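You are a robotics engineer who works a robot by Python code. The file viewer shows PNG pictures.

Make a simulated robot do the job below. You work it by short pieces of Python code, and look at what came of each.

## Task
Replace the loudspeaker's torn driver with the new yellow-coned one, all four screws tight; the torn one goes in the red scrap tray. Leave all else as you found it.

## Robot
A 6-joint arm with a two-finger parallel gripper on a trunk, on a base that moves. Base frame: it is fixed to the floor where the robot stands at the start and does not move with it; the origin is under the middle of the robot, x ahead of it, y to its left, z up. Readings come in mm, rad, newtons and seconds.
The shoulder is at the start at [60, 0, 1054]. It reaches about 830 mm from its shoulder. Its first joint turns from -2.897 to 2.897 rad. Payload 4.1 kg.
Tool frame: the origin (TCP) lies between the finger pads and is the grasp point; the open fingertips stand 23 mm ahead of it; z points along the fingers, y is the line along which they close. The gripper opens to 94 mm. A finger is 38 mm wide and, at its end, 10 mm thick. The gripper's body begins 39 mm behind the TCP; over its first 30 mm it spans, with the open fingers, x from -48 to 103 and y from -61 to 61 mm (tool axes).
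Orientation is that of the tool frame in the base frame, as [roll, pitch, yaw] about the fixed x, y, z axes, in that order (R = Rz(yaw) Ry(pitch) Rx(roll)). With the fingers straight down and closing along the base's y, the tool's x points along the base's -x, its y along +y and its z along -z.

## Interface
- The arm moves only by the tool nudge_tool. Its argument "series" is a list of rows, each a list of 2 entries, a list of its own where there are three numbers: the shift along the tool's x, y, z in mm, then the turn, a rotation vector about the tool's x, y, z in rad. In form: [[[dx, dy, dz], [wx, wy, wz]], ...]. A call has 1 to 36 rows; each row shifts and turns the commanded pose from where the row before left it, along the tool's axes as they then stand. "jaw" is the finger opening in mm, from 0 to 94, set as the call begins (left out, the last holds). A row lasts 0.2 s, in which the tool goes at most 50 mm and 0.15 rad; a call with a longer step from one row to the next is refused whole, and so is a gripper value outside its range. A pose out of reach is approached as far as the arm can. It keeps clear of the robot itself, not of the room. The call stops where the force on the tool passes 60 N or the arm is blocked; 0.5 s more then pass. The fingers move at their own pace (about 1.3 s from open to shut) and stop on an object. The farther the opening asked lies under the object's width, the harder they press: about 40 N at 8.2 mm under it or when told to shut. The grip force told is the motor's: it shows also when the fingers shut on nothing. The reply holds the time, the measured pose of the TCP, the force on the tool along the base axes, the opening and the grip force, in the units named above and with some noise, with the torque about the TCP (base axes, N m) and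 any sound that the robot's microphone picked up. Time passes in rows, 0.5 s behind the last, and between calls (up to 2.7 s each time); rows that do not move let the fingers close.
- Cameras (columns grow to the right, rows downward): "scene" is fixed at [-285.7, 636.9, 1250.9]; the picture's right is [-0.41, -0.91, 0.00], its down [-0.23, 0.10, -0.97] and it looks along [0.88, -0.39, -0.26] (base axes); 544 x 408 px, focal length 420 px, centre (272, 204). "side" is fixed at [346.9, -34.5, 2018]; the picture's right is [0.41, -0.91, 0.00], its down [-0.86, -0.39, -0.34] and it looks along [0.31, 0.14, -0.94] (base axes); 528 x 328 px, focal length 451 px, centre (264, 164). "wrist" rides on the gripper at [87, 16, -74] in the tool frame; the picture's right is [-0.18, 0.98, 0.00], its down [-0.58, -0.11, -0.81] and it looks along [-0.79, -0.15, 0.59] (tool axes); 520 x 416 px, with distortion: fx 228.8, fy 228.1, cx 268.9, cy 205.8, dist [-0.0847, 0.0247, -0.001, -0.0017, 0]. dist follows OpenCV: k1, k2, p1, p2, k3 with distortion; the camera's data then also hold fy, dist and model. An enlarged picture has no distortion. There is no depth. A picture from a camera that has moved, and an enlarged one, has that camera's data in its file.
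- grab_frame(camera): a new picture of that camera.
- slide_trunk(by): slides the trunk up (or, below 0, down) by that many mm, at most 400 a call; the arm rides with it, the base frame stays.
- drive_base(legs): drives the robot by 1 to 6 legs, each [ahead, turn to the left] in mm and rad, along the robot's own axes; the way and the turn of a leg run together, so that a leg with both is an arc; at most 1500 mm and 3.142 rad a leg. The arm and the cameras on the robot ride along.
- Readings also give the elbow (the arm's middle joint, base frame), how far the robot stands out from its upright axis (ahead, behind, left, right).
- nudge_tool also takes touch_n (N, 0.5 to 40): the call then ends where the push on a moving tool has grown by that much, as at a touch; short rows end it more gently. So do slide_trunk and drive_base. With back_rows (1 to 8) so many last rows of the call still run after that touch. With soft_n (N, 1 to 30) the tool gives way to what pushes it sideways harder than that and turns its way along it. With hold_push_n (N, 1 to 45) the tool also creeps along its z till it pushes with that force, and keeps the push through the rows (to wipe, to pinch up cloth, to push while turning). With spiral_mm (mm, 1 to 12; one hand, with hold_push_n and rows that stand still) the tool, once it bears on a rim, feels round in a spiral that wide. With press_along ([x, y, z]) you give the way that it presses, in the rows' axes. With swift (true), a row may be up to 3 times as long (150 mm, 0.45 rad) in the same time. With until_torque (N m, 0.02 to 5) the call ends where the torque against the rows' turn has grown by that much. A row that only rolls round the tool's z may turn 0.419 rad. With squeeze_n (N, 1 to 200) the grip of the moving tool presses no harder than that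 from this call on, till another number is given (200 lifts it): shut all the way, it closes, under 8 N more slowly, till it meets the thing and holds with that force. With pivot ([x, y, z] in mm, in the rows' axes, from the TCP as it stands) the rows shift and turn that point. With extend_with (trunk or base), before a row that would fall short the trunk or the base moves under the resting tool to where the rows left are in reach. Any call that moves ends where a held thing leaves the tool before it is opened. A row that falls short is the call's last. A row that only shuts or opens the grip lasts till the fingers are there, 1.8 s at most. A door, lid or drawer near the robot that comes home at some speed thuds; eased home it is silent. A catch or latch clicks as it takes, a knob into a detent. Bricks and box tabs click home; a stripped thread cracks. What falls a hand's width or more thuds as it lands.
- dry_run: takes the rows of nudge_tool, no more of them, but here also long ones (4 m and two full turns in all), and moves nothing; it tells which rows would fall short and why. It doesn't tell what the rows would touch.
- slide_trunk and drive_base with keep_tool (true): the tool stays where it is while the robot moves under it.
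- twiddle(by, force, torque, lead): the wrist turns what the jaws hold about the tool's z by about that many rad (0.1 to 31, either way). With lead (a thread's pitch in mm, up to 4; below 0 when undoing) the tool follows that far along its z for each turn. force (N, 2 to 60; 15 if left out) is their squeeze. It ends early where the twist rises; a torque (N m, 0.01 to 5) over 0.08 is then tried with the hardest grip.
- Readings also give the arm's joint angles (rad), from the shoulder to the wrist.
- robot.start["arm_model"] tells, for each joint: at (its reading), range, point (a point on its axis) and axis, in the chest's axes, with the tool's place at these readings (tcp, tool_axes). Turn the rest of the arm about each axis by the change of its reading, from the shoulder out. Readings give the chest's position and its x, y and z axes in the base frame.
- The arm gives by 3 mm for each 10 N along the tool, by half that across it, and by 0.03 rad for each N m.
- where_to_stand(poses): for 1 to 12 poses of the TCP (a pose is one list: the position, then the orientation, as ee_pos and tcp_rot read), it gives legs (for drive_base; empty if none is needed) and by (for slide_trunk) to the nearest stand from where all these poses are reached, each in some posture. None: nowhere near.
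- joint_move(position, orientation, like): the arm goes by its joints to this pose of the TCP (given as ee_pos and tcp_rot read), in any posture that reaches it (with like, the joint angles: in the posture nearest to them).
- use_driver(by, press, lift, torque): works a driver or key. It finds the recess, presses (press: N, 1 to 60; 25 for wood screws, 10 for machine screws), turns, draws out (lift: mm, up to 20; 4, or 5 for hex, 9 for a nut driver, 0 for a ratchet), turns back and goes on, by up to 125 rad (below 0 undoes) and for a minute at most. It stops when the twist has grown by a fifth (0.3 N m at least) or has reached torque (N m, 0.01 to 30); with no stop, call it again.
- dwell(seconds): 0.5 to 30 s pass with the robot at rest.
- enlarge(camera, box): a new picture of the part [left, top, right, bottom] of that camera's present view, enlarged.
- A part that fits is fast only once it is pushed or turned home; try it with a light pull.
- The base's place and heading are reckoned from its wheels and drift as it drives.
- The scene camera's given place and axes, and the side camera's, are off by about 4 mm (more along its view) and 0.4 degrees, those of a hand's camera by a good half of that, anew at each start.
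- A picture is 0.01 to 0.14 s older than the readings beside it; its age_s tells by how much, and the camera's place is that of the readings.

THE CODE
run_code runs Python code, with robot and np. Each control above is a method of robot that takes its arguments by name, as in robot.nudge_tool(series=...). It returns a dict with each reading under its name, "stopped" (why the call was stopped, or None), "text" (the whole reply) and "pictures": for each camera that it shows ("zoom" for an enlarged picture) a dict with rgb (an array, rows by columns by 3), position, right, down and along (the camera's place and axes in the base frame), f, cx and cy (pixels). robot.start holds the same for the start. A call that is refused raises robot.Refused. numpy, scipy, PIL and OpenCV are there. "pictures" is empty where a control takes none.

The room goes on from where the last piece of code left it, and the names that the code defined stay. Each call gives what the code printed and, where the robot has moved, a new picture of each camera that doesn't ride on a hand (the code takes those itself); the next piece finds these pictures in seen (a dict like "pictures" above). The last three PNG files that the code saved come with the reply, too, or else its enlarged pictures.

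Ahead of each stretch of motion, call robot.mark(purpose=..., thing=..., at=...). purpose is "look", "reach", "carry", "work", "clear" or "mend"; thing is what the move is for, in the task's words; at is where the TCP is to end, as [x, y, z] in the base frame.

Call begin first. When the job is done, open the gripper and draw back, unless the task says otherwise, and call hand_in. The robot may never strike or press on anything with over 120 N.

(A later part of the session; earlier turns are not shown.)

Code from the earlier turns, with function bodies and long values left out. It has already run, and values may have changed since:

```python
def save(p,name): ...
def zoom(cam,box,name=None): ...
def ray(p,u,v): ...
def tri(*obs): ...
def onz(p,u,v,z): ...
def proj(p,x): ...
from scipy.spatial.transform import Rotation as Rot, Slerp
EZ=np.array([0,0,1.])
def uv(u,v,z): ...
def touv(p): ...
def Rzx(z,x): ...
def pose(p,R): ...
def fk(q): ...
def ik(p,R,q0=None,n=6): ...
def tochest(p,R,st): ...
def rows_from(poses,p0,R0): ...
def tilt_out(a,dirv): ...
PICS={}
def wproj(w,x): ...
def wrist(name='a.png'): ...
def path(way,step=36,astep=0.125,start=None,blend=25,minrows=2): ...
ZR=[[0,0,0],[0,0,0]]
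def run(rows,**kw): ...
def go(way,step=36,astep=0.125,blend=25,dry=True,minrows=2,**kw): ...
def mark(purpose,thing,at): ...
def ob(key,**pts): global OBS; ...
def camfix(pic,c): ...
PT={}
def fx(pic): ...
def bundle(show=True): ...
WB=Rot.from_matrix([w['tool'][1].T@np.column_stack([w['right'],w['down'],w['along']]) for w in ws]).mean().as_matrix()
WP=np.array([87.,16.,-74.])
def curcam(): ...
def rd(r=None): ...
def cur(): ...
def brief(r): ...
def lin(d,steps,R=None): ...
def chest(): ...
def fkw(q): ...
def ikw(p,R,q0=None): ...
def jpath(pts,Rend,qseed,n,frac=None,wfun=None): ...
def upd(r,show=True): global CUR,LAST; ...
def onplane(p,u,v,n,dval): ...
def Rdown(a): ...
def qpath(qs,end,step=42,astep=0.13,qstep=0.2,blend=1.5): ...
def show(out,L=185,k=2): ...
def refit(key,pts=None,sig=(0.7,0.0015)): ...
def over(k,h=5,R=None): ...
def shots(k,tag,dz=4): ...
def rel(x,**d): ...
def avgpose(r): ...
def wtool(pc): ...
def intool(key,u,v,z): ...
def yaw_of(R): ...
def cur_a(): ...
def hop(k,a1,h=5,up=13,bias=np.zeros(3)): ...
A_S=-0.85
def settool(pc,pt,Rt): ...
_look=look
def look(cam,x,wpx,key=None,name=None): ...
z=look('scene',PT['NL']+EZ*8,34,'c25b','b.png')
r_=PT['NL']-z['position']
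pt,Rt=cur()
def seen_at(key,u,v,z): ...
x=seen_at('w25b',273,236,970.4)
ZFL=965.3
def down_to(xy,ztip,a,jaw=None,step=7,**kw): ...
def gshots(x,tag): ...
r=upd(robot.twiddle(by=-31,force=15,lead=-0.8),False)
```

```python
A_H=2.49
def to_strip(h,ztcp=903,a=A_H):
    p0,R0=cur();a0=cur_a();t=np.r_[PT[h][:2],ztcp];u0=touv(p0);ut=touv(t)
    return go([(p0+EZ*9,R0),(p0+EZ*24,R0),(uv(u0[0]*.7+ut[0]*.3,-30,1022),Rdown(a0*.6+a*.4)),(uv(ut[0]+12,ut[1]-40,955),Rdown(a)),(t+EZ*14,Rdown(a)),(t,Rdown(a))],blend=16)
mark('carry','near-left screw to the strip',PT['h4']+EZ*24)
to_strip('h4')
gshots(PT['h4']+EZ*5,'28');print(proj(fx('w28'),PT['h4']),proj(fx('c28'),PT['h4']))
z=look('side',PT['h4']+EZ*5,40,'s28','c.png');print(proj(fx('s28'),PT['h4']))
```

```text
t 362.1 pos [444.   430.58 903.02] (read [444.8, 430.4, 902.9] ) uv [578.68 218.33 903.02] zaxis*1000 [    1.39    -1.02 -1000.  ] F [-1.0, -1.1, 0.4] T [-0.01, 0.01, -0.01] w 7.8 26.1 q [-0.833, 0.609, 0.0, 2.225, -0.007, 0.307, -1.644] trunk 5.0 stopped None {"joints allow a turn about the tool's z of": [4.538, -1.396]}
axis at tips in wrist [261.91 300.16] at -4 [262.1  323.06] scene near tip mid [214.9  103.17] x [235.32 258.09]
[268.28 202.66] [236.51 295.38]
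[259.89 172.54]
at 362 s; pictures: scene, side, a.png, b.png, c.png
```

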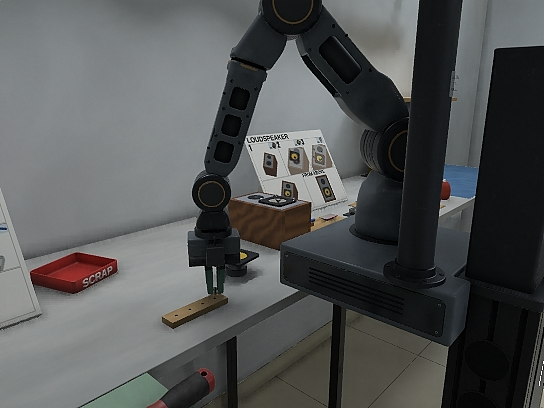

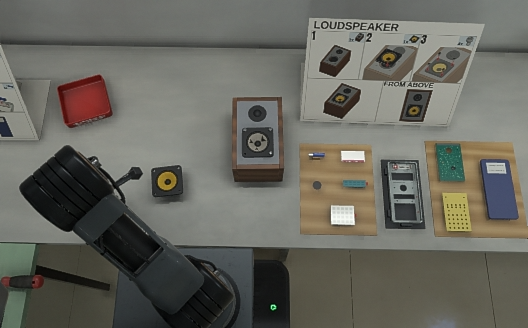

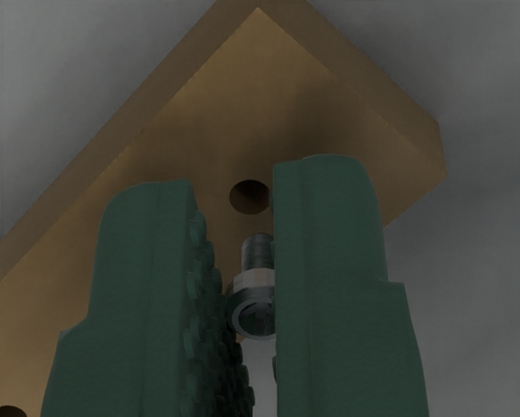

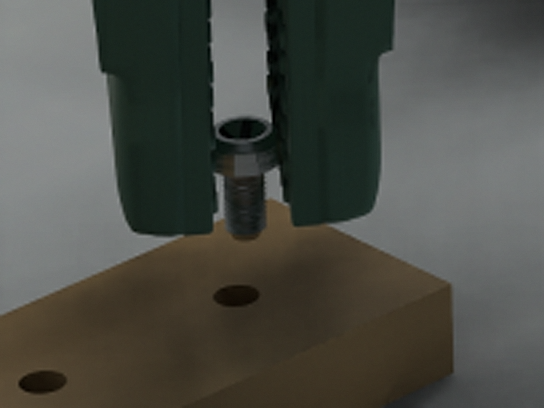

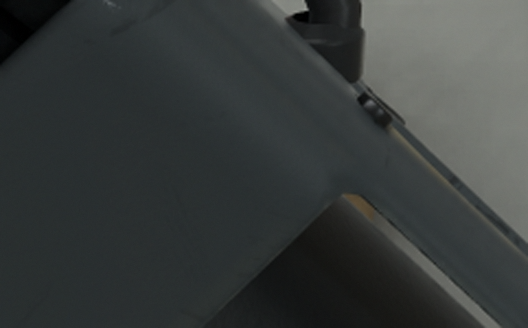

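```python
def two(kw,kc,**d):
    res={};pt,Rt=PICS[kw]['tool']
    for n,(a,b) in d.items():
        x,e=tri((fx(kw),*a),(fx(kc),*b));res[n]=x
        ow,dw=ray(fx(kw),*a);oc,dc=ray(fx(kc),*b)
        print(n,x,'tool',Rt.T@(x-pt),'wrist ray',Rt.T@(ow+dw*((x-ow)@dw)-pt),'scene ray',Rt.T@(oc+dc*((x-oc)@dc)-pt))
    return res
m=two('w28','c28',hole=((250.5,197),(236.5,295.5)),tip=((260,247),(246,231)),head=((258,318),(243,128)))
print(touv(m['hole']-m['tip']),touv(m['hole']-m['head']))
```

```text
hole [446.07 429.93 862.46] tool [ 2.1   0.12 40.56] wrist ray [ 2.19 -1.02 40.47] scene ray [ 2.01  1.26 40.65]
tip [444.84 429.   871.5 ] tool [ 1.13  1.32 31.52] wrist ray [ 1.24  0.03 31.42] scene ray [ 1.03  2.62 31.62]
head [445.44 428.93 884.94] tool [ 1.76  1.26 18.08] wrist ray [ 1.88 -0.16 17.96] scene ray [ 1.64  2.68 18.21]
[ 1.51  0.36 -9.03] [  0.98   0.67 -22.48]
at 362 s; pictures: none, as the robot has not moved
```

```python
def tmove(d,fr=(.4,.3,.2,.1),**kw): return run([[[float(x*f) for x in d],[0,0,0]] for f in fr],**kw)
tmove([0.7,-1.25,6.8])
gshots(PT['h4']+EZ*5,'29')
```

```text
t 363.1 pos [444.88 431.06 896.46] (read [445.9, 431.2, 897.2] ) uv [579.68 218.42 896.46] zaxis*1000 [    0.66    -1.77 -1000.  ] F [-0.2, 0.8, -0.5] T [0.02, -0.02, -0.03] w 7.8 26.1 q [-0.831, 0.632, 0.0, 2.218, -0.007, 0.293, -1.649] trunk 5.0 stopped None {"joints allow a turn about the tool's z of": [4.712, -1.396]}
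axis at tips in wrist [252.35 262.65] at -4 [252.54 285.67] scene near tip mid [210.75 149.44] x [235.32 258.09]
at 363 s; pictures: scene, side, a.png, b.png
```

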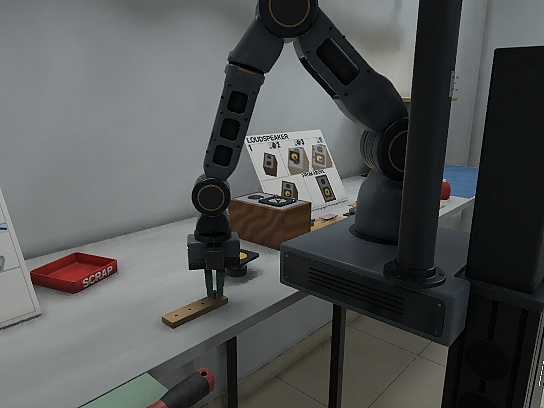

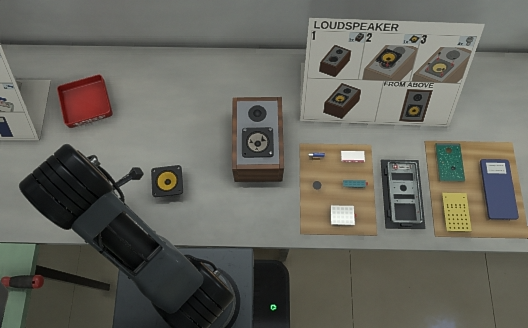

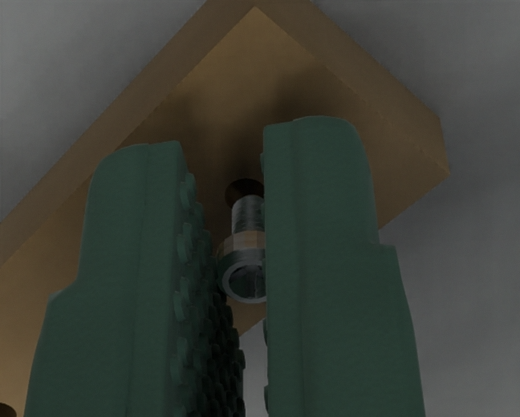

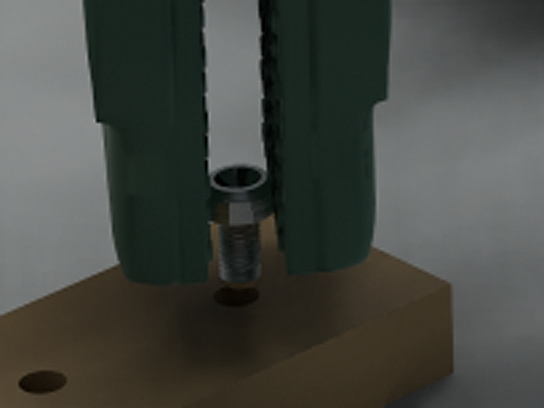

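```python
m=two('w29','c29',hole=((247,196),(236.5,295.5)),tip=((250.5,209.5),(240.5,279.5)))
d=cur()[1].T@(m['hole']-m['tip']);print(d)
def Zrow(z,x=0,y=0): return [[float(x),float(y),float(z)],[0,0,0]]
run([Zrow(0.7,d[0],d[1])]+[Zrow(0.9)]*3+[Zrow(1.5)]*3+[Zrow(0.8)]*6,touch_n=3.5)
gshots(PT['h4']+EZ*5,'30')
```

```text
hole [446.   429.95 862.5 ] tool [ 1.31  0.76 33.97] wrist ray [ 1.4  -0.38 33.88] scene ray [ 1.21  1.9  34.06]
tip [445.55 429.59 864.79] tool [ 0.96  1.22 31.68] wrist ray [ 1.06  0.   31.59] scene ray [ 0.86  2.43 31.78]
[ 0.35 -0.46  2.28]
t 366.1 pos [446.67 430.84 885.67] (read [447.0, 430.6, 885.9] ) uv [581.23 217.5  885.67] zaxis*1000 [    1.65    -1.53 -1000.  ] F [-0.2, -0.1, 0.0] T [-0.01, 0.03, 0.02] w 7.8 26.0 q [-0.827, 0.667, 0.0, 2.206, -0.007, 0.267, -1.651] trunk 5.0 stopped None {"joints allow a turn about the tool's z of": [4.712, -1.396]}
axis at tips in wrist [252.81 181.92] at -4 [253.   205.09] scene near tip mid [210.91 222.08] x [235.32 258.09]
at 366 s; pictures: scene, side, a.png, b.png
```

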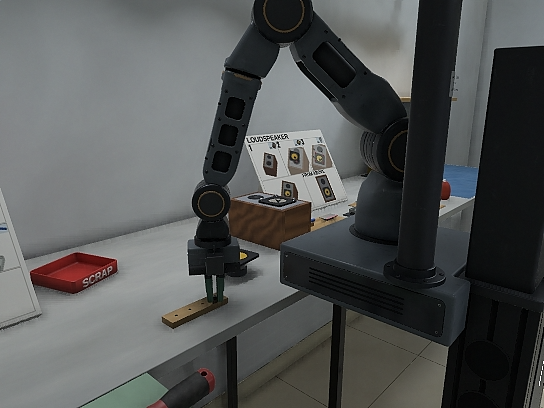

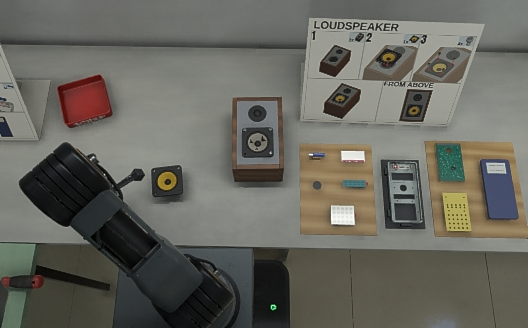

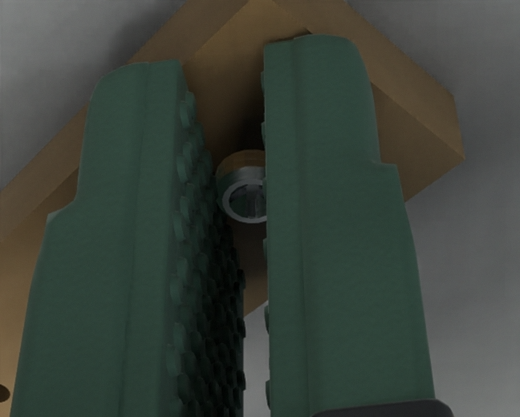

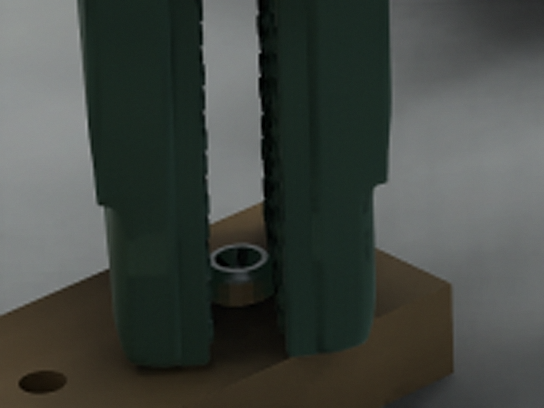

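```python
PLACED={'h4':cur()}
RISE={'NL':1.4,'FL':0.65,'FR':0.95,'NR':1.1}
def to_speaker(t,a=A_S,**kw):
    p0,R0=cur();a0=cur_a();u0=touv(p0);ut=touv(t);A=lambda f:Rdown(a0+(a-a0)*f)
    way=[(p0+EZ*8,R0),(p0+EZ*22,A(.02)),(uv(u0[0]+20,u0[1]-50,965),A(.3)),(uv(u0[0]*.55+ut[0]*.45,u0[1]*.3,1012),A(.58)),(uv(u0[0]*.2+ut[0]*.8,-45,1025),A(.84)),(t+EZ*9,A(1)),(t,A(1))]
    return go(way,blend=14,astep=0.14,**kw)
mark('clear','screw in the strip',cur()[0]+EZ*20)
run([ZR],jaw=18)
mark('reach','far-left screw',PT['FL']+EZ*21)
to_speaker(PT['FL']+EZ*(23+8))
gshots(PT['FL']+EZ*RISE['FL'],'31');print(proj(fx('w31'),PT['FL']+EZ*RISE['FL']))
z=look('scene',PT['h3'],70,'c31s','c.png')
```

```text
t 366.8 pos [446.58 430.77 885.52] (read [446.9, 430.8, 885.8] ) uv [581.12 217.48 885.52] zaxis*1000 [    1.42    -2.49 -1000.  ] F [0.2, -0.1, -0.8] T [-0.02, 0.0, 0.0] w 17.4 0.1 q [-0.827, 0.668, 0.0, 2.206, -0.007, 0.269, -1.651] trunk 5.0 stopped None {'mean force': [0.1, -0.1, 0.02], "joints allow a turn about the tool's z of": [4.712, -1.396]}
t 372.8 pos [751.08 198.45 999.64] (read [752.1, 198.6, 999.8] ) uv [ 768.02 -116.83  999.64] zaxis*1000 [   -1.99     0.44 -1000.  ] F [0.1, -0.2, 0.3] T [0.0, -0.01, 0.02] w 17.4 0.0 q [0.194, 0.503, 0.0, 1.939, 0.002, 0.702, 0.665] trunk 5.0 stopped None {"joints allow a turn about the tool's z of": [2.269, -3.665]}
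axis at tips in wrist [243.05 253.15] at -4 [243.24 276.17] scene near tip mid [233.46 232.04] x [227.   243.86]
[257.91 215.32]
at 373 s; pictures: scene, side, a.png, b.png, c.png
```

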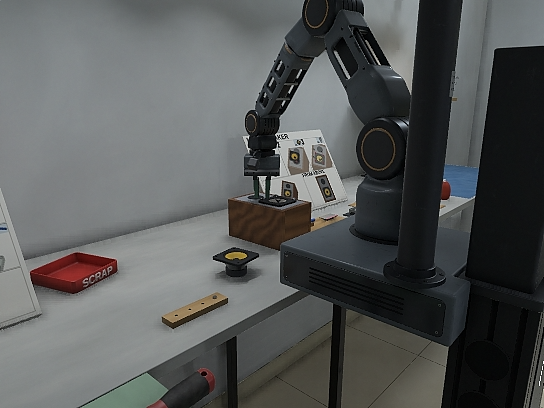

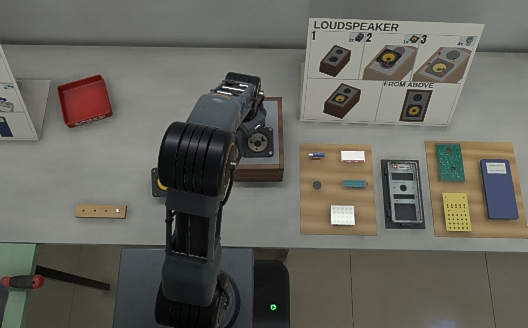

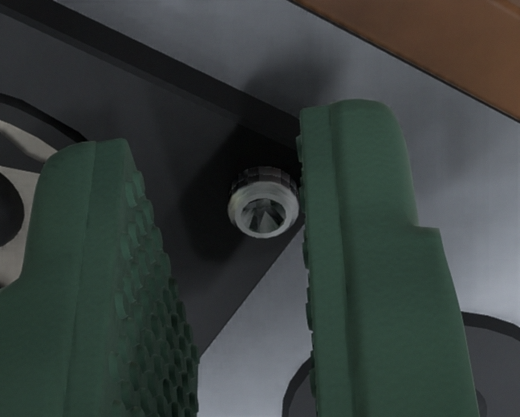

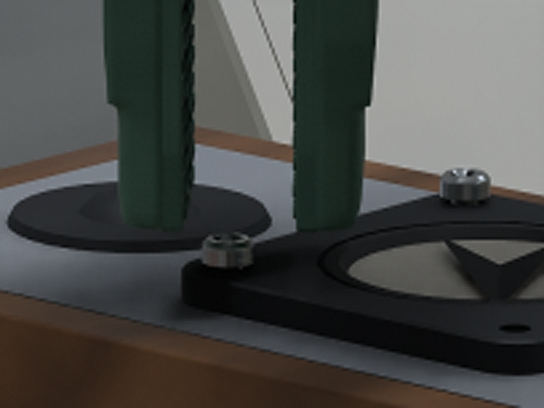

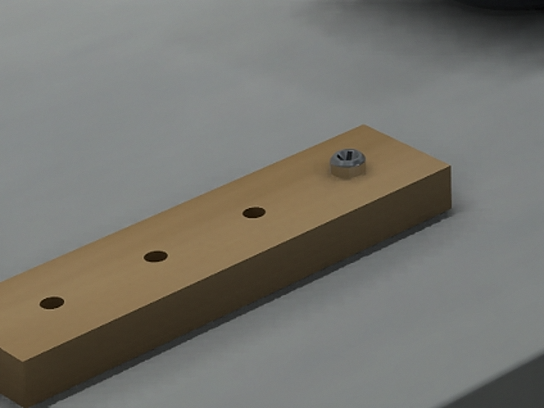

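```python
x=seen_at('w31',264,216,PT['FL'][2]+RISE['FL']+0.2)
down_to(x,ZFL+1.7,A_S)
gshots(PT['FL']+EZ*RISE['FL'],'32')
```

```text
seen at [752.5  200.69 969.98] in tool [-0.38  2.65 29.65]
t 373.8 pos [752.78 201.84 989.16] (read [752.8, 202.3, 988.6] ) uv [ 770.93 -114.4   989.16] zaxis*1000 [   -1.71     0.35 -1000.  ] F [0.6, -0.2, 0.0] T [0.03, -0.01, -0.02] w 17.4 0.1 q [0.187, 0.532, 0.0, 1.93, 0.002, 0.682, 0.672] trunk 5.0 stopped None {"joints allow a turn about the tool's z of": [2.269, -3.665]}
axis at tips in wrist [276.31 200.72] at -4 [276.5  223.89] scene near tip mid [211.15 291.7 ] x [227.   243.86]
at 374 s; pictures: scene, side, a.png, b.png
```

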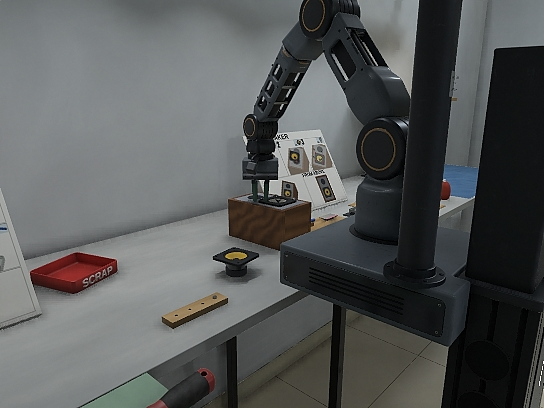

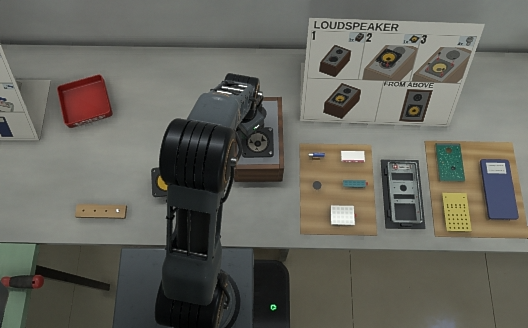

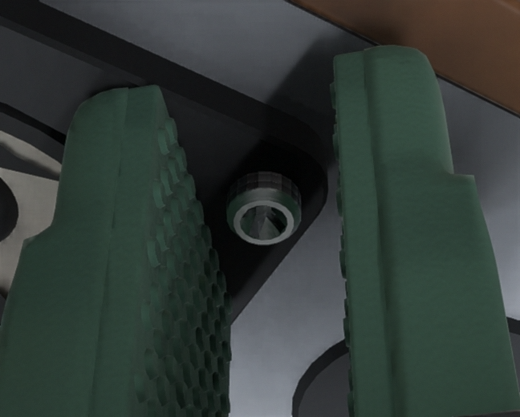

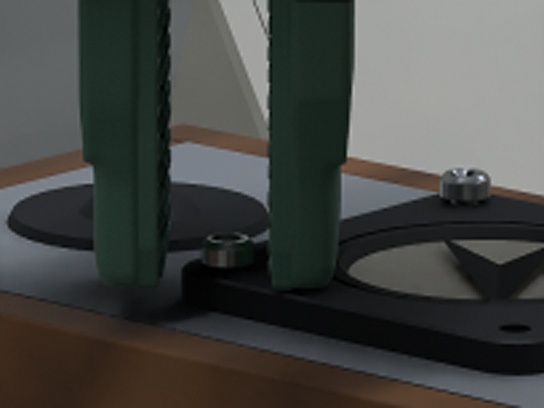

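```python
x=seen_at('w32',264,223,PT['FL'][2]+RISE['FL']+0.2)
run([Zrow(-0.1,-0.1,-0.9)])
z=look('wrist',PT['FL'],110,'w33','c.png');pt,Rt=cur();print(proj(fx(z),pt+Rt[:,2]*19))
print(Rt.T@(x-pt))
```

```text
seen at [751.9  200.62 969.98] in tool [ 0.24 -1.47 19.18]
t 374.4 pos [752.82 200.49 989.32] (read [752.9, 199.9, 989.3] ) uv [ 770.43 -115.65  989.32] zaxis*1000 [   -2.34     0.34 -1000.  ] F [-1.2, 0.2, -0.4] T [0.03, 0.0, 0.02] w 17.4 0.0 q [0.19, 0.531, 0.0, 1.932, 0.002, 0.681, 0.668] trunk 5.0 stopped None {"joints allow a turn about the tool's z of": [2.269, -3.665]}
[276.5  223.89]
[ 0.84 -0.26 19.34]
at 374 s; pictures: scene, side, c.png
```

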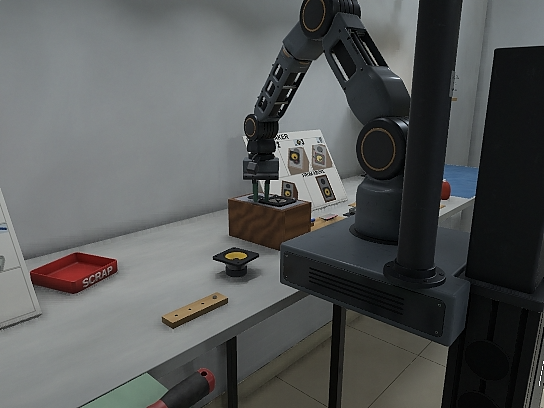

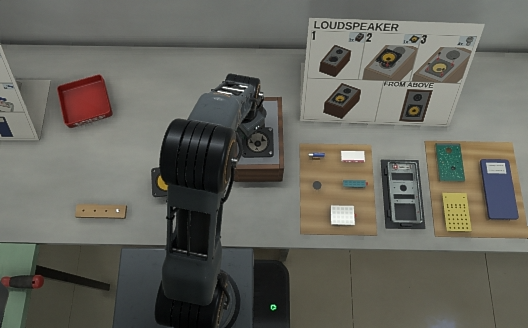

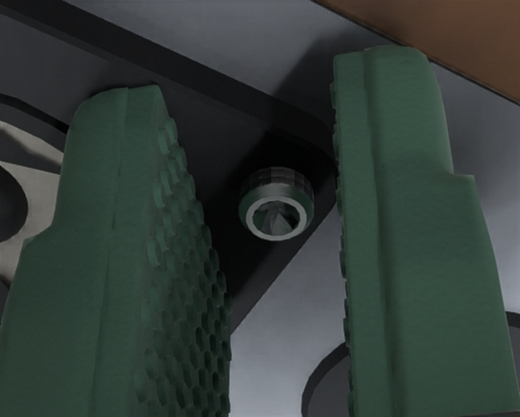

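```python
mark('work','spin out far-left screw',cur()[0]+EZ*4)
r=upd(robot.twiddle(by=-31,force=15,lead=-0.8),False);brief(r)
OUT={'NL':np.array([694.55,173.58,995.29]),'FL':cur()[0]}
gshots(PT['FL']+EZ*4,'34')
```

```text
t 414.1 pos [752.53 202.13 996.98] (read [752.5, 203.1, 996.3] ) uv [ 770.81 -114.03  996.98] zaxis*1000 [  -6.12   -9.1  -999.94] F [-0.4, 0.5, 0.6] T [-0.01, -0.01, 0.01] w 7.8 25.9 q [0.183, 0.515, 0.0, 1.927, -0.012, 0.707, -2.66] trunk 5.0 stopped it has come off its thread and is still held {'fingers rolled': -19.024, 'strokes': 7}
axis at tips in wrist [257.38 229.64] at -4 [257.57 252.74] scene near tip mid [198.58 211.56] x [226.98 240.96]
at 414 s; pictures: scene, side, a.png, b.png
```

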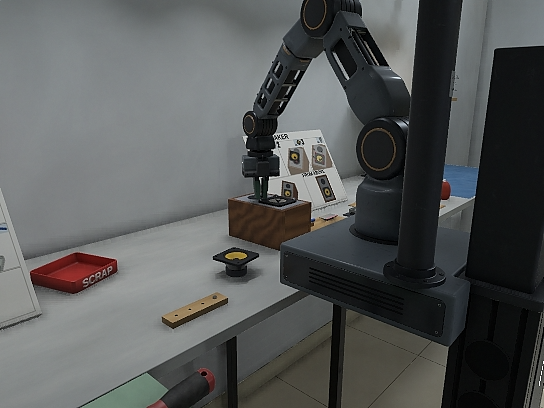

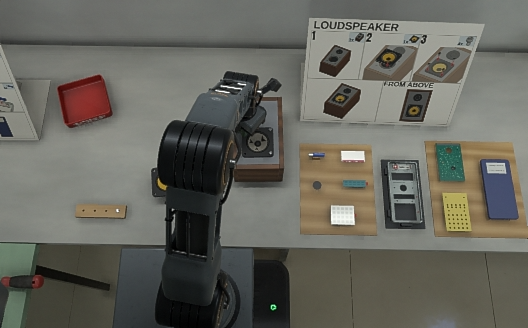

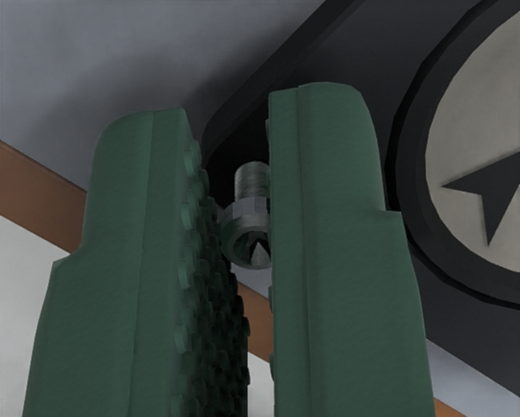

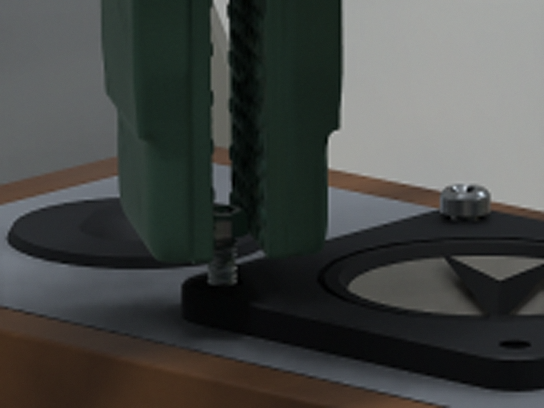

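```python
HOLE={h:PT[h]+[1.5,1.6,0] for h in ('h1','h2','h3','h4')}
def to_strip(h,ztcp=898.5,a=A_H,sx=1.0):
    p0,R0=cur();a0=cur_a();t=np.r_[HOLE[h][:2],ztcp]-Rdown(a)[:,0]*sx;u0=touv(p0);ut=touv(t);print('target',t)
    rows=path([(p0+EZ*9,R0),(p0+EZ*24,R0),(uv(u0[0]*.7+ut[0]*.3,-30,1022),Rdown(a0*.6+a*.4)),(uv(ut[0]+12,ut[1]-40,955),Rdown(a)),(t+EZ*16,Rdown(a)),(t+EZ*3,Rdown(a))],blend=16)+[Zrow(2),Zrow(1)]
    return run(rows)
mark('carry','far-left screw to the strip',HOLE['h3']+EZ*23)
to_strip('h3')
gshots(PT['h3']+EZ*5,'35')
```

```text
target [433.36 458.77 898.5 ]
t 418.1 pos [431.3  458.46 897.04] (read [431.3, 458.1, 896.9] ) uv [578.12 248.96 897.04] zaxis*1000 [   -2.09    -1.81 -1000.  ] F [-0.1, 0.3, 1.5] T [0.0, 0.0, -0.01] w 7.8 25.8 q [-0.888, 0.661, 0.0, 2.136, 0.003, 0.346, -1.602] trunk 5.0 stopped None {"joints allow a turn about the tool's z of": [4.538, -1.396]}
axis at tips in wrist [261.95 267.25] at -4 [262.14 290.27] scene near tip mid [217.38 146.14] x [232.22 254.02]
at 418 s; pictures: scene, side, a.png, b.png
```

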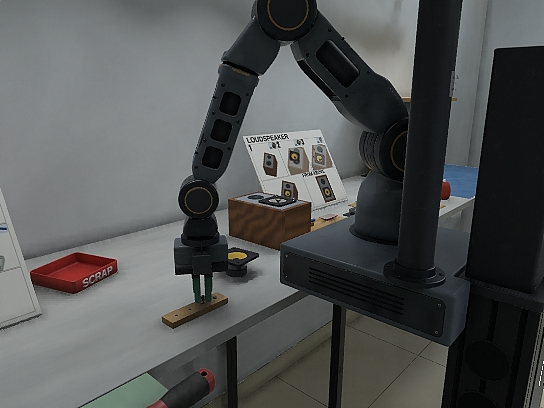

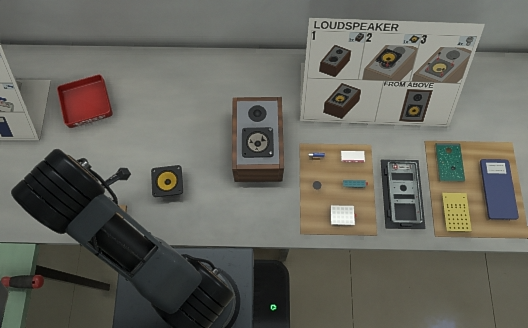

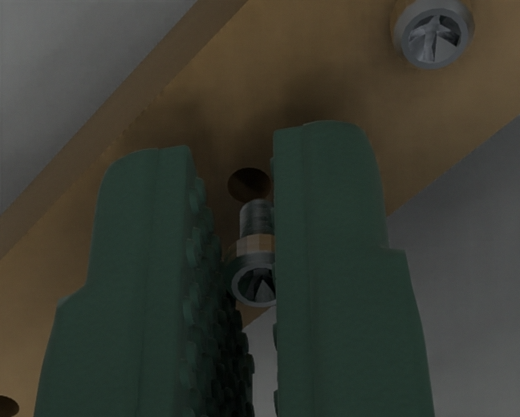

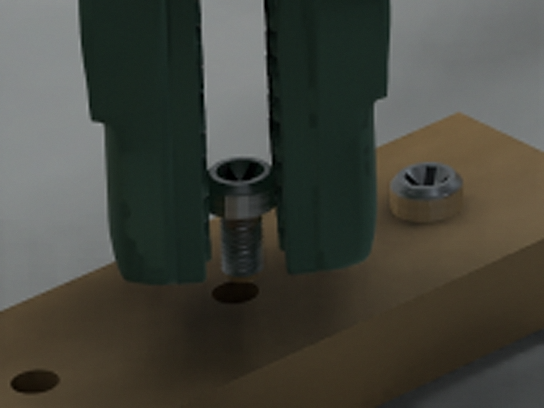

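```python
m=two('w35','c35',hole=((249.5,185),(235.5,292)),tip=((258,213),(241.5,269.5)),head=((257,286),(240.5,170)),h4=((434,39),(427,175)))
d=cur()[1].T@(m['hole']-m['tip']);print(d)
tmove([d[0]*.8,d[1]*.8,max(0,d[2]-2.2)],fr=(.5,.3,.2))
gshots(PT['h3']+EZ*5,'36')
```

```text
hole [434.47 457.39 862.39] tool [ 3.39  0.22 34.64] wrist ray [ 3.46 -0.9  34.52] scene ray [ 3.32  1.35 34.75]
tip [432.8  456.97 866.12] tool [ 1.86  1.03 30.91] wrist ray [ 1.93 -0.11 30.8 ] scene ray [ 1.79  2.16 31.02]
head [432.95 456.84 879.29] tool [ 2.02  1.15 17.75] wrist ray [ 2.11 -0.24 17.6 ] scene ray [ 1.92  2.54 17.9 ]
h4 [446.57 429.83 866.37] tool [21.63 24.17 30.69] wrist ray [21.64 22.68 30.8 ] scene ray [21.62 25.67 30.58]
[ 1.54 -0.8   3.73]
t 418.9 pos [434.07 457.96 896.24] (read [434.1, 457.9, 897.6] ) uv [580.46 247.4  896.24] zaxis*1000 [   -2.02    -2.3  -1000.  ] F [-0.2, -1.0, 0.5] T [0.03, 0.01, 0.0] w 7.8 24.6 q [-0.881, 0.665, 0.0, 2.133, 0.003, 0.346, -1.609] trunk 5.0 stopped None {"joints allow a turn about the tool's z of": [4.538, -1.396]}
axis at tips in wrist [257.38 234.24] at -4 [257.57 257.34] scene near tip mid [215.75 141.75] x [232.22 254.02]
at 419 s; pictures: scene, side, a.png, b.png
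```

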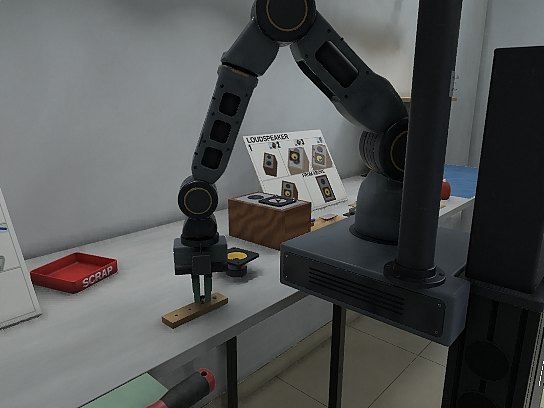

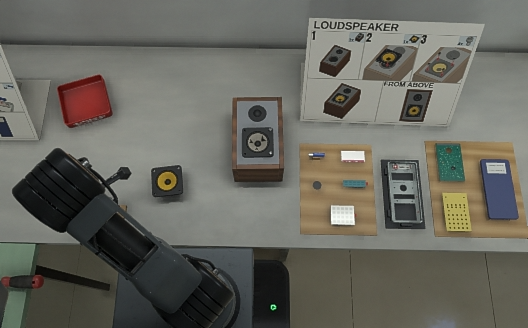

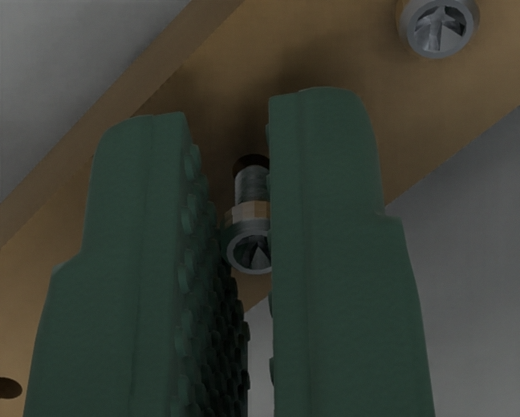

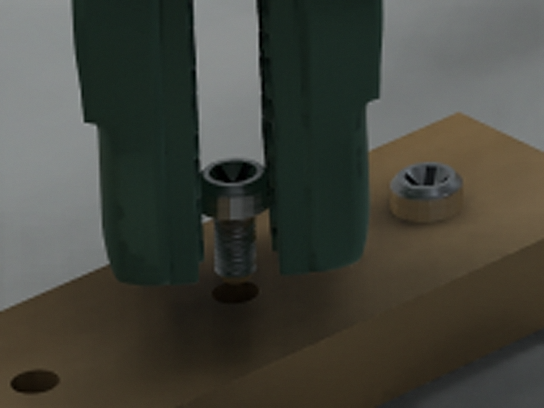

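```python
m=two('w36','c36',hole=((253,171),(235.5,292)),tip=((253.5,180),(235,271.5)))
d=cur()[1].T@(m['hole']-m['tip']);print(d)
run([Zrow(0.8,d[0]*.5,d[1]*.7)]+[Zrow(0.9)]*3+[Zrow(1.4)]*3+[Zrow(0.8)]*5,touch_n=3.5)
gshots(PT['h3']+EZ*5,'37')
```

```text
hole [434.59 457.15 862.27] tool [ 0.75  0.57 33.97] wrist ray [ 0.8  -0.36 33.88] scene ray [ 0.69  1.5  34.05]
tip [435.12 456.92 864.71] tool [ 1.31  0.67 31.53] wrist ray [ 1.37 -0.2  31.44] scene ray [ 1.26  1.55 31.61]
[-0.57 -0.11  2.44]
t 420.7 pos [434.84 458.38 893.8 ] (read [434.6, 458.5, 894.4] ) uv [581.34 247.48 893.8 ] zaxis*1000 [   -2.36    -1.65 -1000.  ] F [-0.6, -0.7, 0.8] T [-0.05, 0.01, -0.01] w 7.8 25.9 q [-0.88, 0.672, 0.0, 2.131, 0.003, 0.34, -1.611] trunk 5.0 stopped stopped in row 7: the force on the tool changed by as much as was asked; the commanded pose now lies on the row's line, as far along as the tool got {"joints allow a turn about the tool's z of": [4.538, -1.396], 'stopped in row 7': "the force on the tool changed by as much as was asked; the commanded pose now lies on the row's line, as far along as the tool got"}
axis at tips in wrist [247.98 220.04] at -4 [248.17 243.14] scene near tip mid [211.43 157.82] x [232.22 254.02]
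at 421 s; pictures: scene, side, a.png, b.png
```

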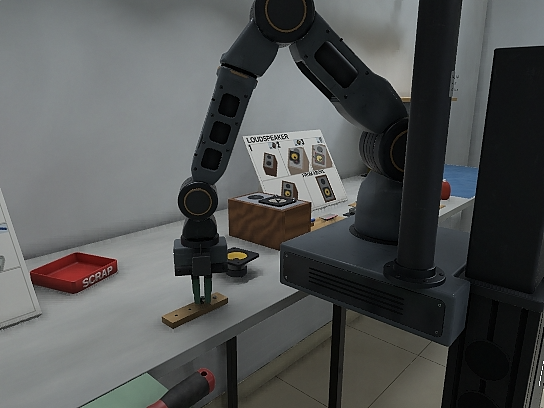

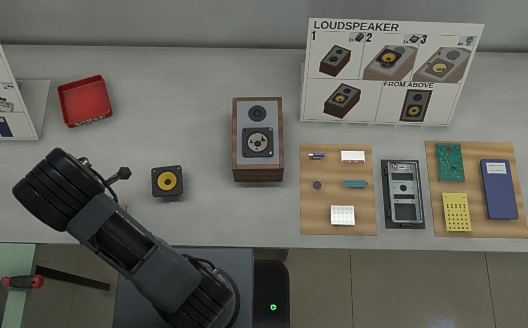

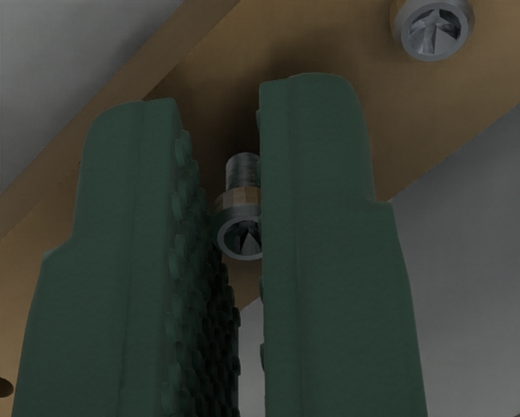

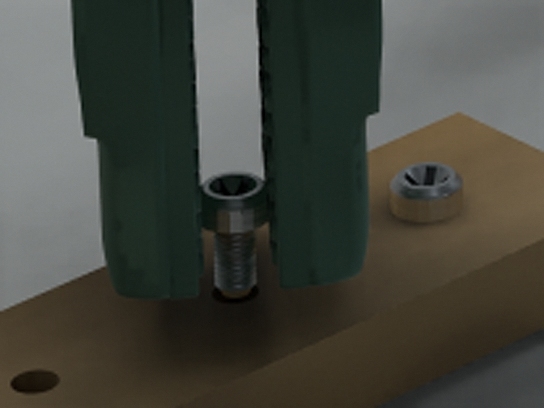

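```python
run([Zrow(-0.2,-0.7,0.1),Zrow(0.3,-0.1)]+[Zrow(0.9)]*2+[Zrow(1.3)]*3+[Zrow(0.7)]*3,touch_n=4)
gshots(PT['h3']+EZ*5,'38')
```

```text
t 423.0 pos [433.21 458.08 885.23] (read [433.9, 458.3, 885.3] ) uv [579.72 247.85 885.23] zaxis*1000 [   -1.85    -2.   -1000.  ] F [-0.3, 0.5, 0.8] T [0.01, -0.02, -0.02] w 7.8 25.8 q [-0.883, 0.696, 0.0, 2.126, 0.003, 0.321, -1.607] trunk 5.0 stopped None {"joints allow a turn about the tool's z of": [4.538, -1.396]}
axis at tips in wrist [262.11 186.42] at -4 [262.3  209.59] scene near tip mid [219.89 225.8 ] x [232.22 254.02]
at 423 s; pictures: scene, side, a.png, b.png
```

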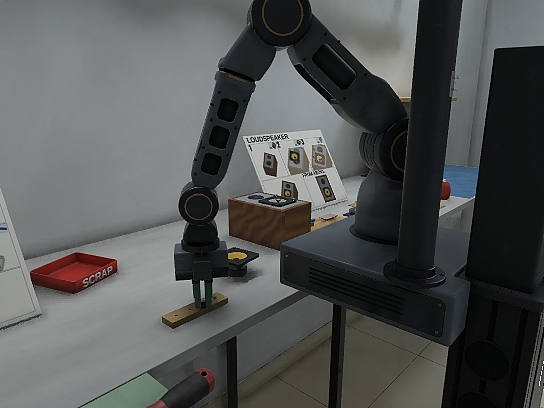

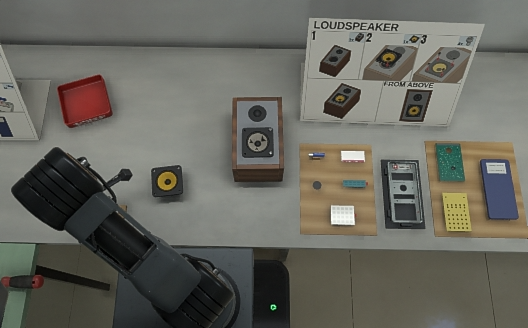

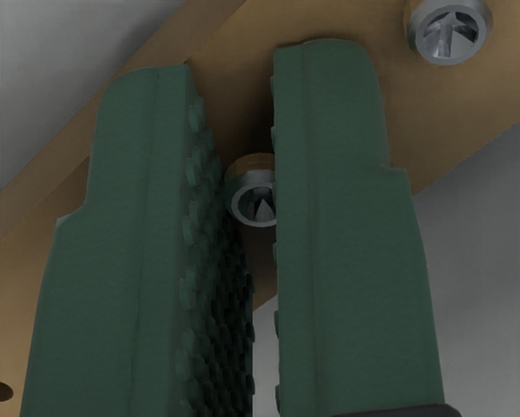

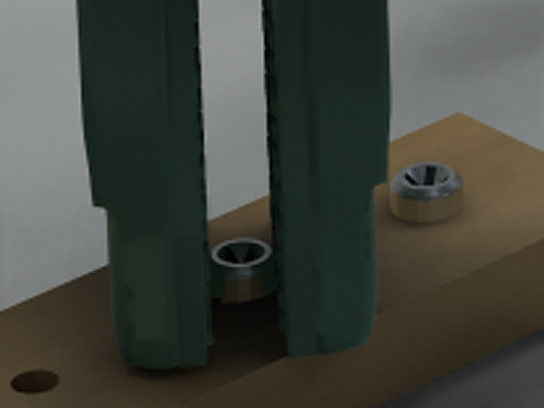

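```python
PLACED['h3']=cur()
mark('clear','screw in the strip',cur()[0]+EZ*20)
run([ZR],jaw=14)
mark('reach','far-right screw',PT['FR']+EZ*21)
to_speaker(PT['FR']+[0.3,0.5,23+7],a=-0.9)
gshots(PT['FR']+EZ*RISE['FR'],'39');print(proj(fx('w39'),PT['FR']+EZ*RISE['FR']))
z=look('scene',PT['h3'],70,'c39s','c.png')
```

```text
t 423.5 pos [433.22 458.31 885.05] (read [433.9, 458.4, 885.2] ) uv [579.83 248.06 885.05] zaxis*1000 [   -1.83    -2.02 -1000.  ] F [0.4, 0.2, -0.6] T [0.01, 0.01, -0.01] w 14.1 0.0 q [-0.883, 0.698, 0.0, 2.124, 0.003, 0.321, -1.606] trunk 5.0 stopped None {'mean force': [0.05, 0.15, 0.1], "joints allow a turn about the tool's z of": [4.538, -1.396]}
t 429.3 pos [780.03 141.5  999.86] (read [779.5, 141.7, 999.7] ) uv [ 771.91 -180.6   999.86] zaxis*1000 [    2.54     0.69 -1000.  ] F [0.8, 0.1, 0.4] T [0.0, -0.05, -0.01] w 14.1 0.2 q [0.332, 0.546, 0.0, 1.861, 0.0, 0.733, 0.581] trunk 5.0 stopped None {"joints allow a turn about the tool's z of": [2.443, -3.491]}
axis at tips in wrist [266.95 267.25] at -4 [267.14 290.27] scene near tip mid [220.62 228.1 ] x [226.03 241.72]
[265.64 224.55]
at 429 s; pictures: scene, side, a.png, b.png, c.png
```

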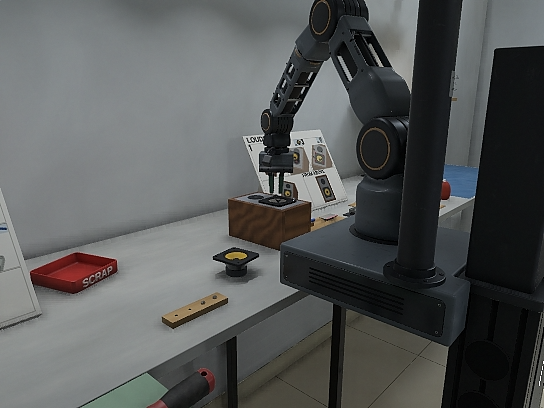

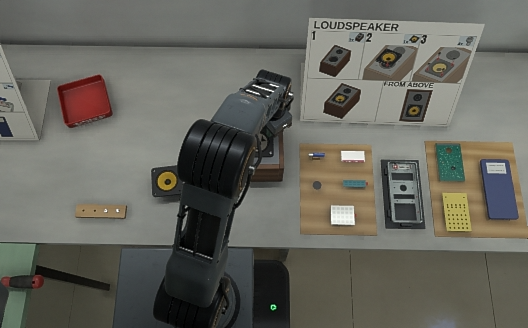

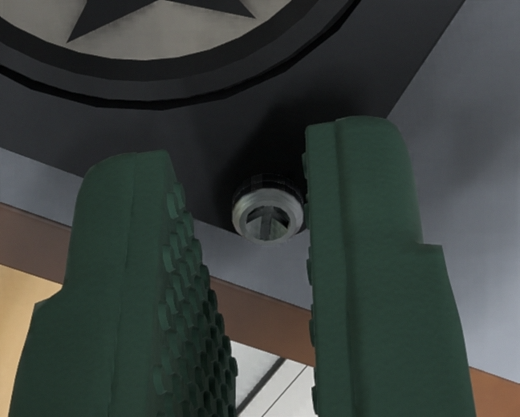

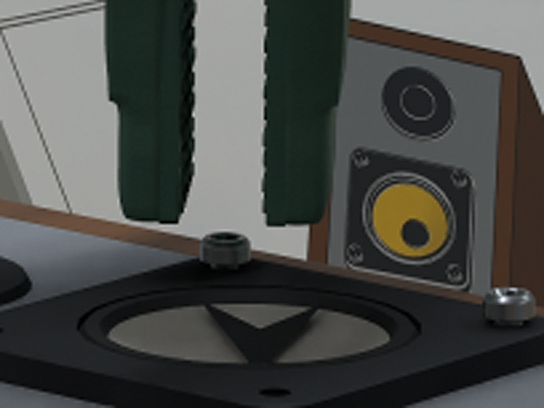

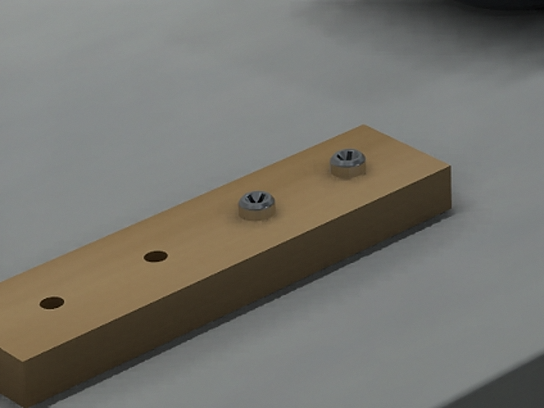

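```python
x=seen_at('w39',268,220,PT['FR'][2]+RISE['FR']+0.1)
down_to((x*2+cur()[0])/3,ZFL+2.2,-0.9,jaw=18)
gshots(PT['FR']+EZ*RISE['FR'],'40')
```

```text
seen at [778.91 142.69 970.13] in tool [ 1.61  0.46 29.73]
t 430.4 pos [777.96 141.45 990.92] (read [778.0, 141.8, 991.0] ) uv [ 769.99 -179.82  990.92] zaxis*1000 [    2.11     0.07 -1000.  ] F [0.8, -0.4, 0.0] T [0.04, -0.01, -0.01] w 17.8 0.1 q [0.332, 0.562, 0.0, 1.869, 0.0, 0.709, 0.579] trunk 5.0 stopped None {"joints allow a turn about the tool's z of": [2.443, -3.491]}
axis at tips in wrist [247.8  200.91] at -4 [247.99 224.07] scene near tip mid [225.61 279.92] x [226.03 241.72]
at 430 s; pictures: scene, side, a.png, b.png
```

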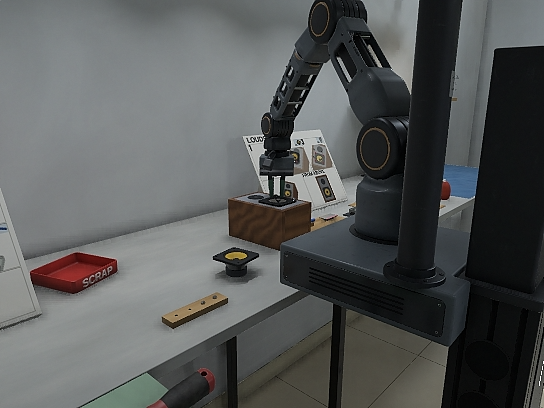

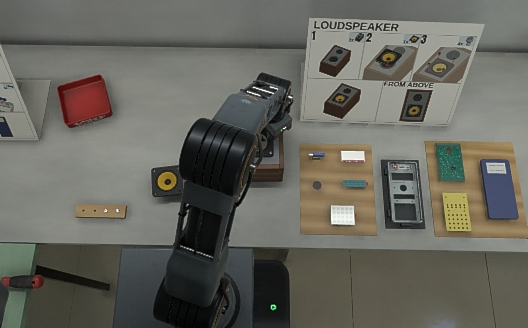

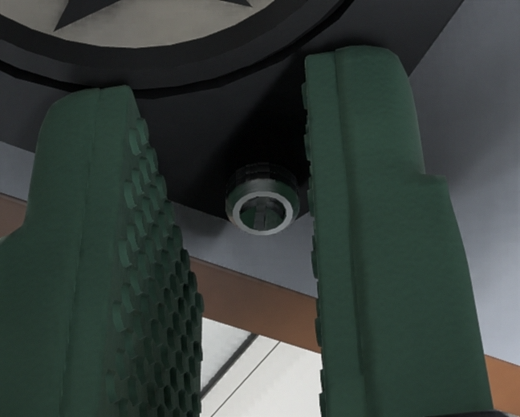

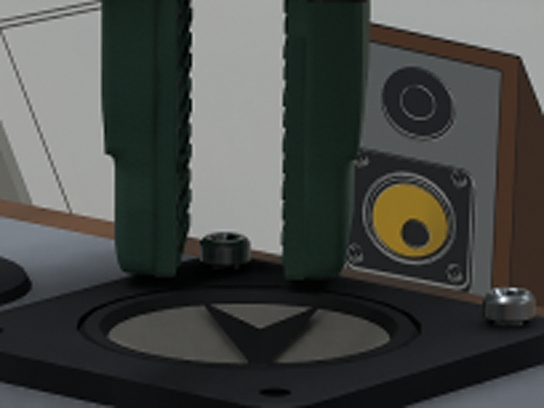

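```python
x=seen_at('w40',262.5,213,PT['FR'][2]+RISE['FR']+0.1)
run([Zrow(0.8,-0.1,1.2)])
z=look('wrist',PT['FR'],110,'w41','c.png');pt,Rt=cur();print(proj(fx(z),pt+Rt[:,2]*19.5))
print(Rt.T@(x-pt))
```

```text
seen at [779.03 142.87 970.13] in tool [-0.23  1.74 20.79]
t 430.9 pos [779.39 142.47 989.55] (read [780.4, 142.2, 989.5] ) uv [ 771.71 -179.46  989.55] zaxis*1000 [    2.32     0.41 -1000.  ] F [-0.1, -0.2, 0.2] T [-0.02, 0.01, 0.02] w 17.8 0.0 q [0.33, 0.565, 0.0, 1.868, 0.0, 0.707, 0.581] trunk 5.0 stopped None {"joints allow a turn about the tool's z of": [2.443, -3.491]}
[271.97 220.95]
[ 0.55  0.16 19.41]
at 431 s; pictures: scene, side, c.png
```

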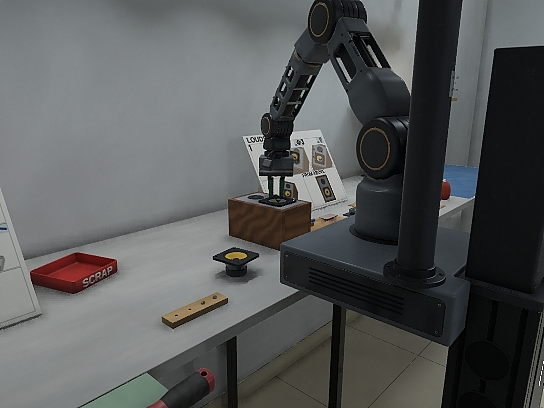

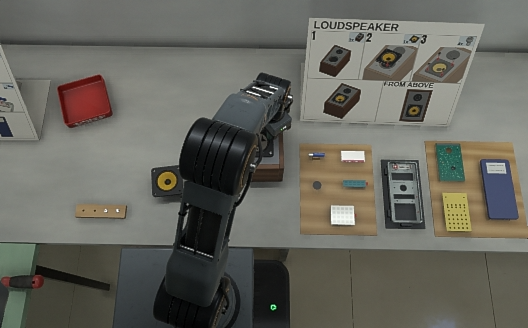

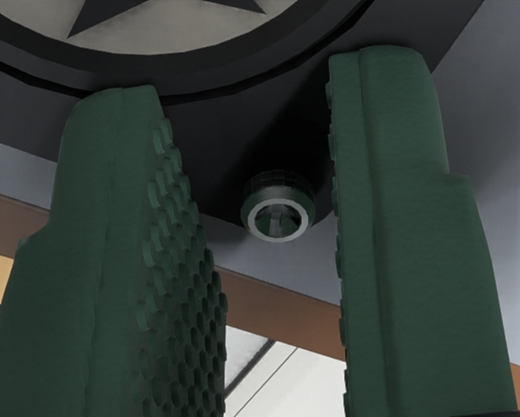

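```python
mark('work','spin out far-right screw',cur()[0]+EZ*4)
r=upd(robot.twiddle(by=-31,force=15,lead=-0.8),False);brief(r)
OUT['FR']=cur()[0]
z=look('wrist',PT['FR']+EZ*4,110,'w42','c.png')
if r['stopped'] and 'come off' in r['stopped'] and 7<r['gripper_width']<9:
    mark('carry','far-right screw to the strip',HOLE['h2']+EZ*23)
    to_strip('h2',a=2.56,ztcp=899)
    gshots(PT['h2']+EZ*5,'43')
```

```text
t 465.9 pos [779.46 142.81 997.59] (read [779.1, 144.1, 998.3] ) uv [ 771.91 -179.17  997.59] zaxis*1000 [  -8.02   -2.47 -999.96] F [0.3, -0.4, 0.4] T [0.0, -0.02, 0.04] w 8.3 26.2 q [0.328, 0.557, 0.0, 1.854, -0.002, 0.738, -2.581] trunk 5.0 stopped it has come off its thread and is still held {'fingers rolled': -15.708, 'strokes': 6}
target [421.6  486.03 899.  ]
t 470.2 pos [422.46 486.6  898.94] (read [423.4, 486.8, 899.8] ) uv [581.21 278.3  898.94] zaxis*1000 [   -0.51     1.36 -1000.  ] F [0.8, -0.4, -0.2] T [-0.03, 0.02, -0.01] w 8.3 25.6 q [-0.93, 0.695, 0.0, 2.046, 0.002, 0.4, -1.618] trunk 5.0 stopped None {"joints allow a turn about the tool's z of": [4.538, -1.396]}
axis at tips in wrist [242.95 262.65] at -4 [243.14 285.67] scene near tip mid [199.95 119.15] x [235.86 257.65]
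at 470 s; pictures: scene, side, c.png, a.png, b.png
```

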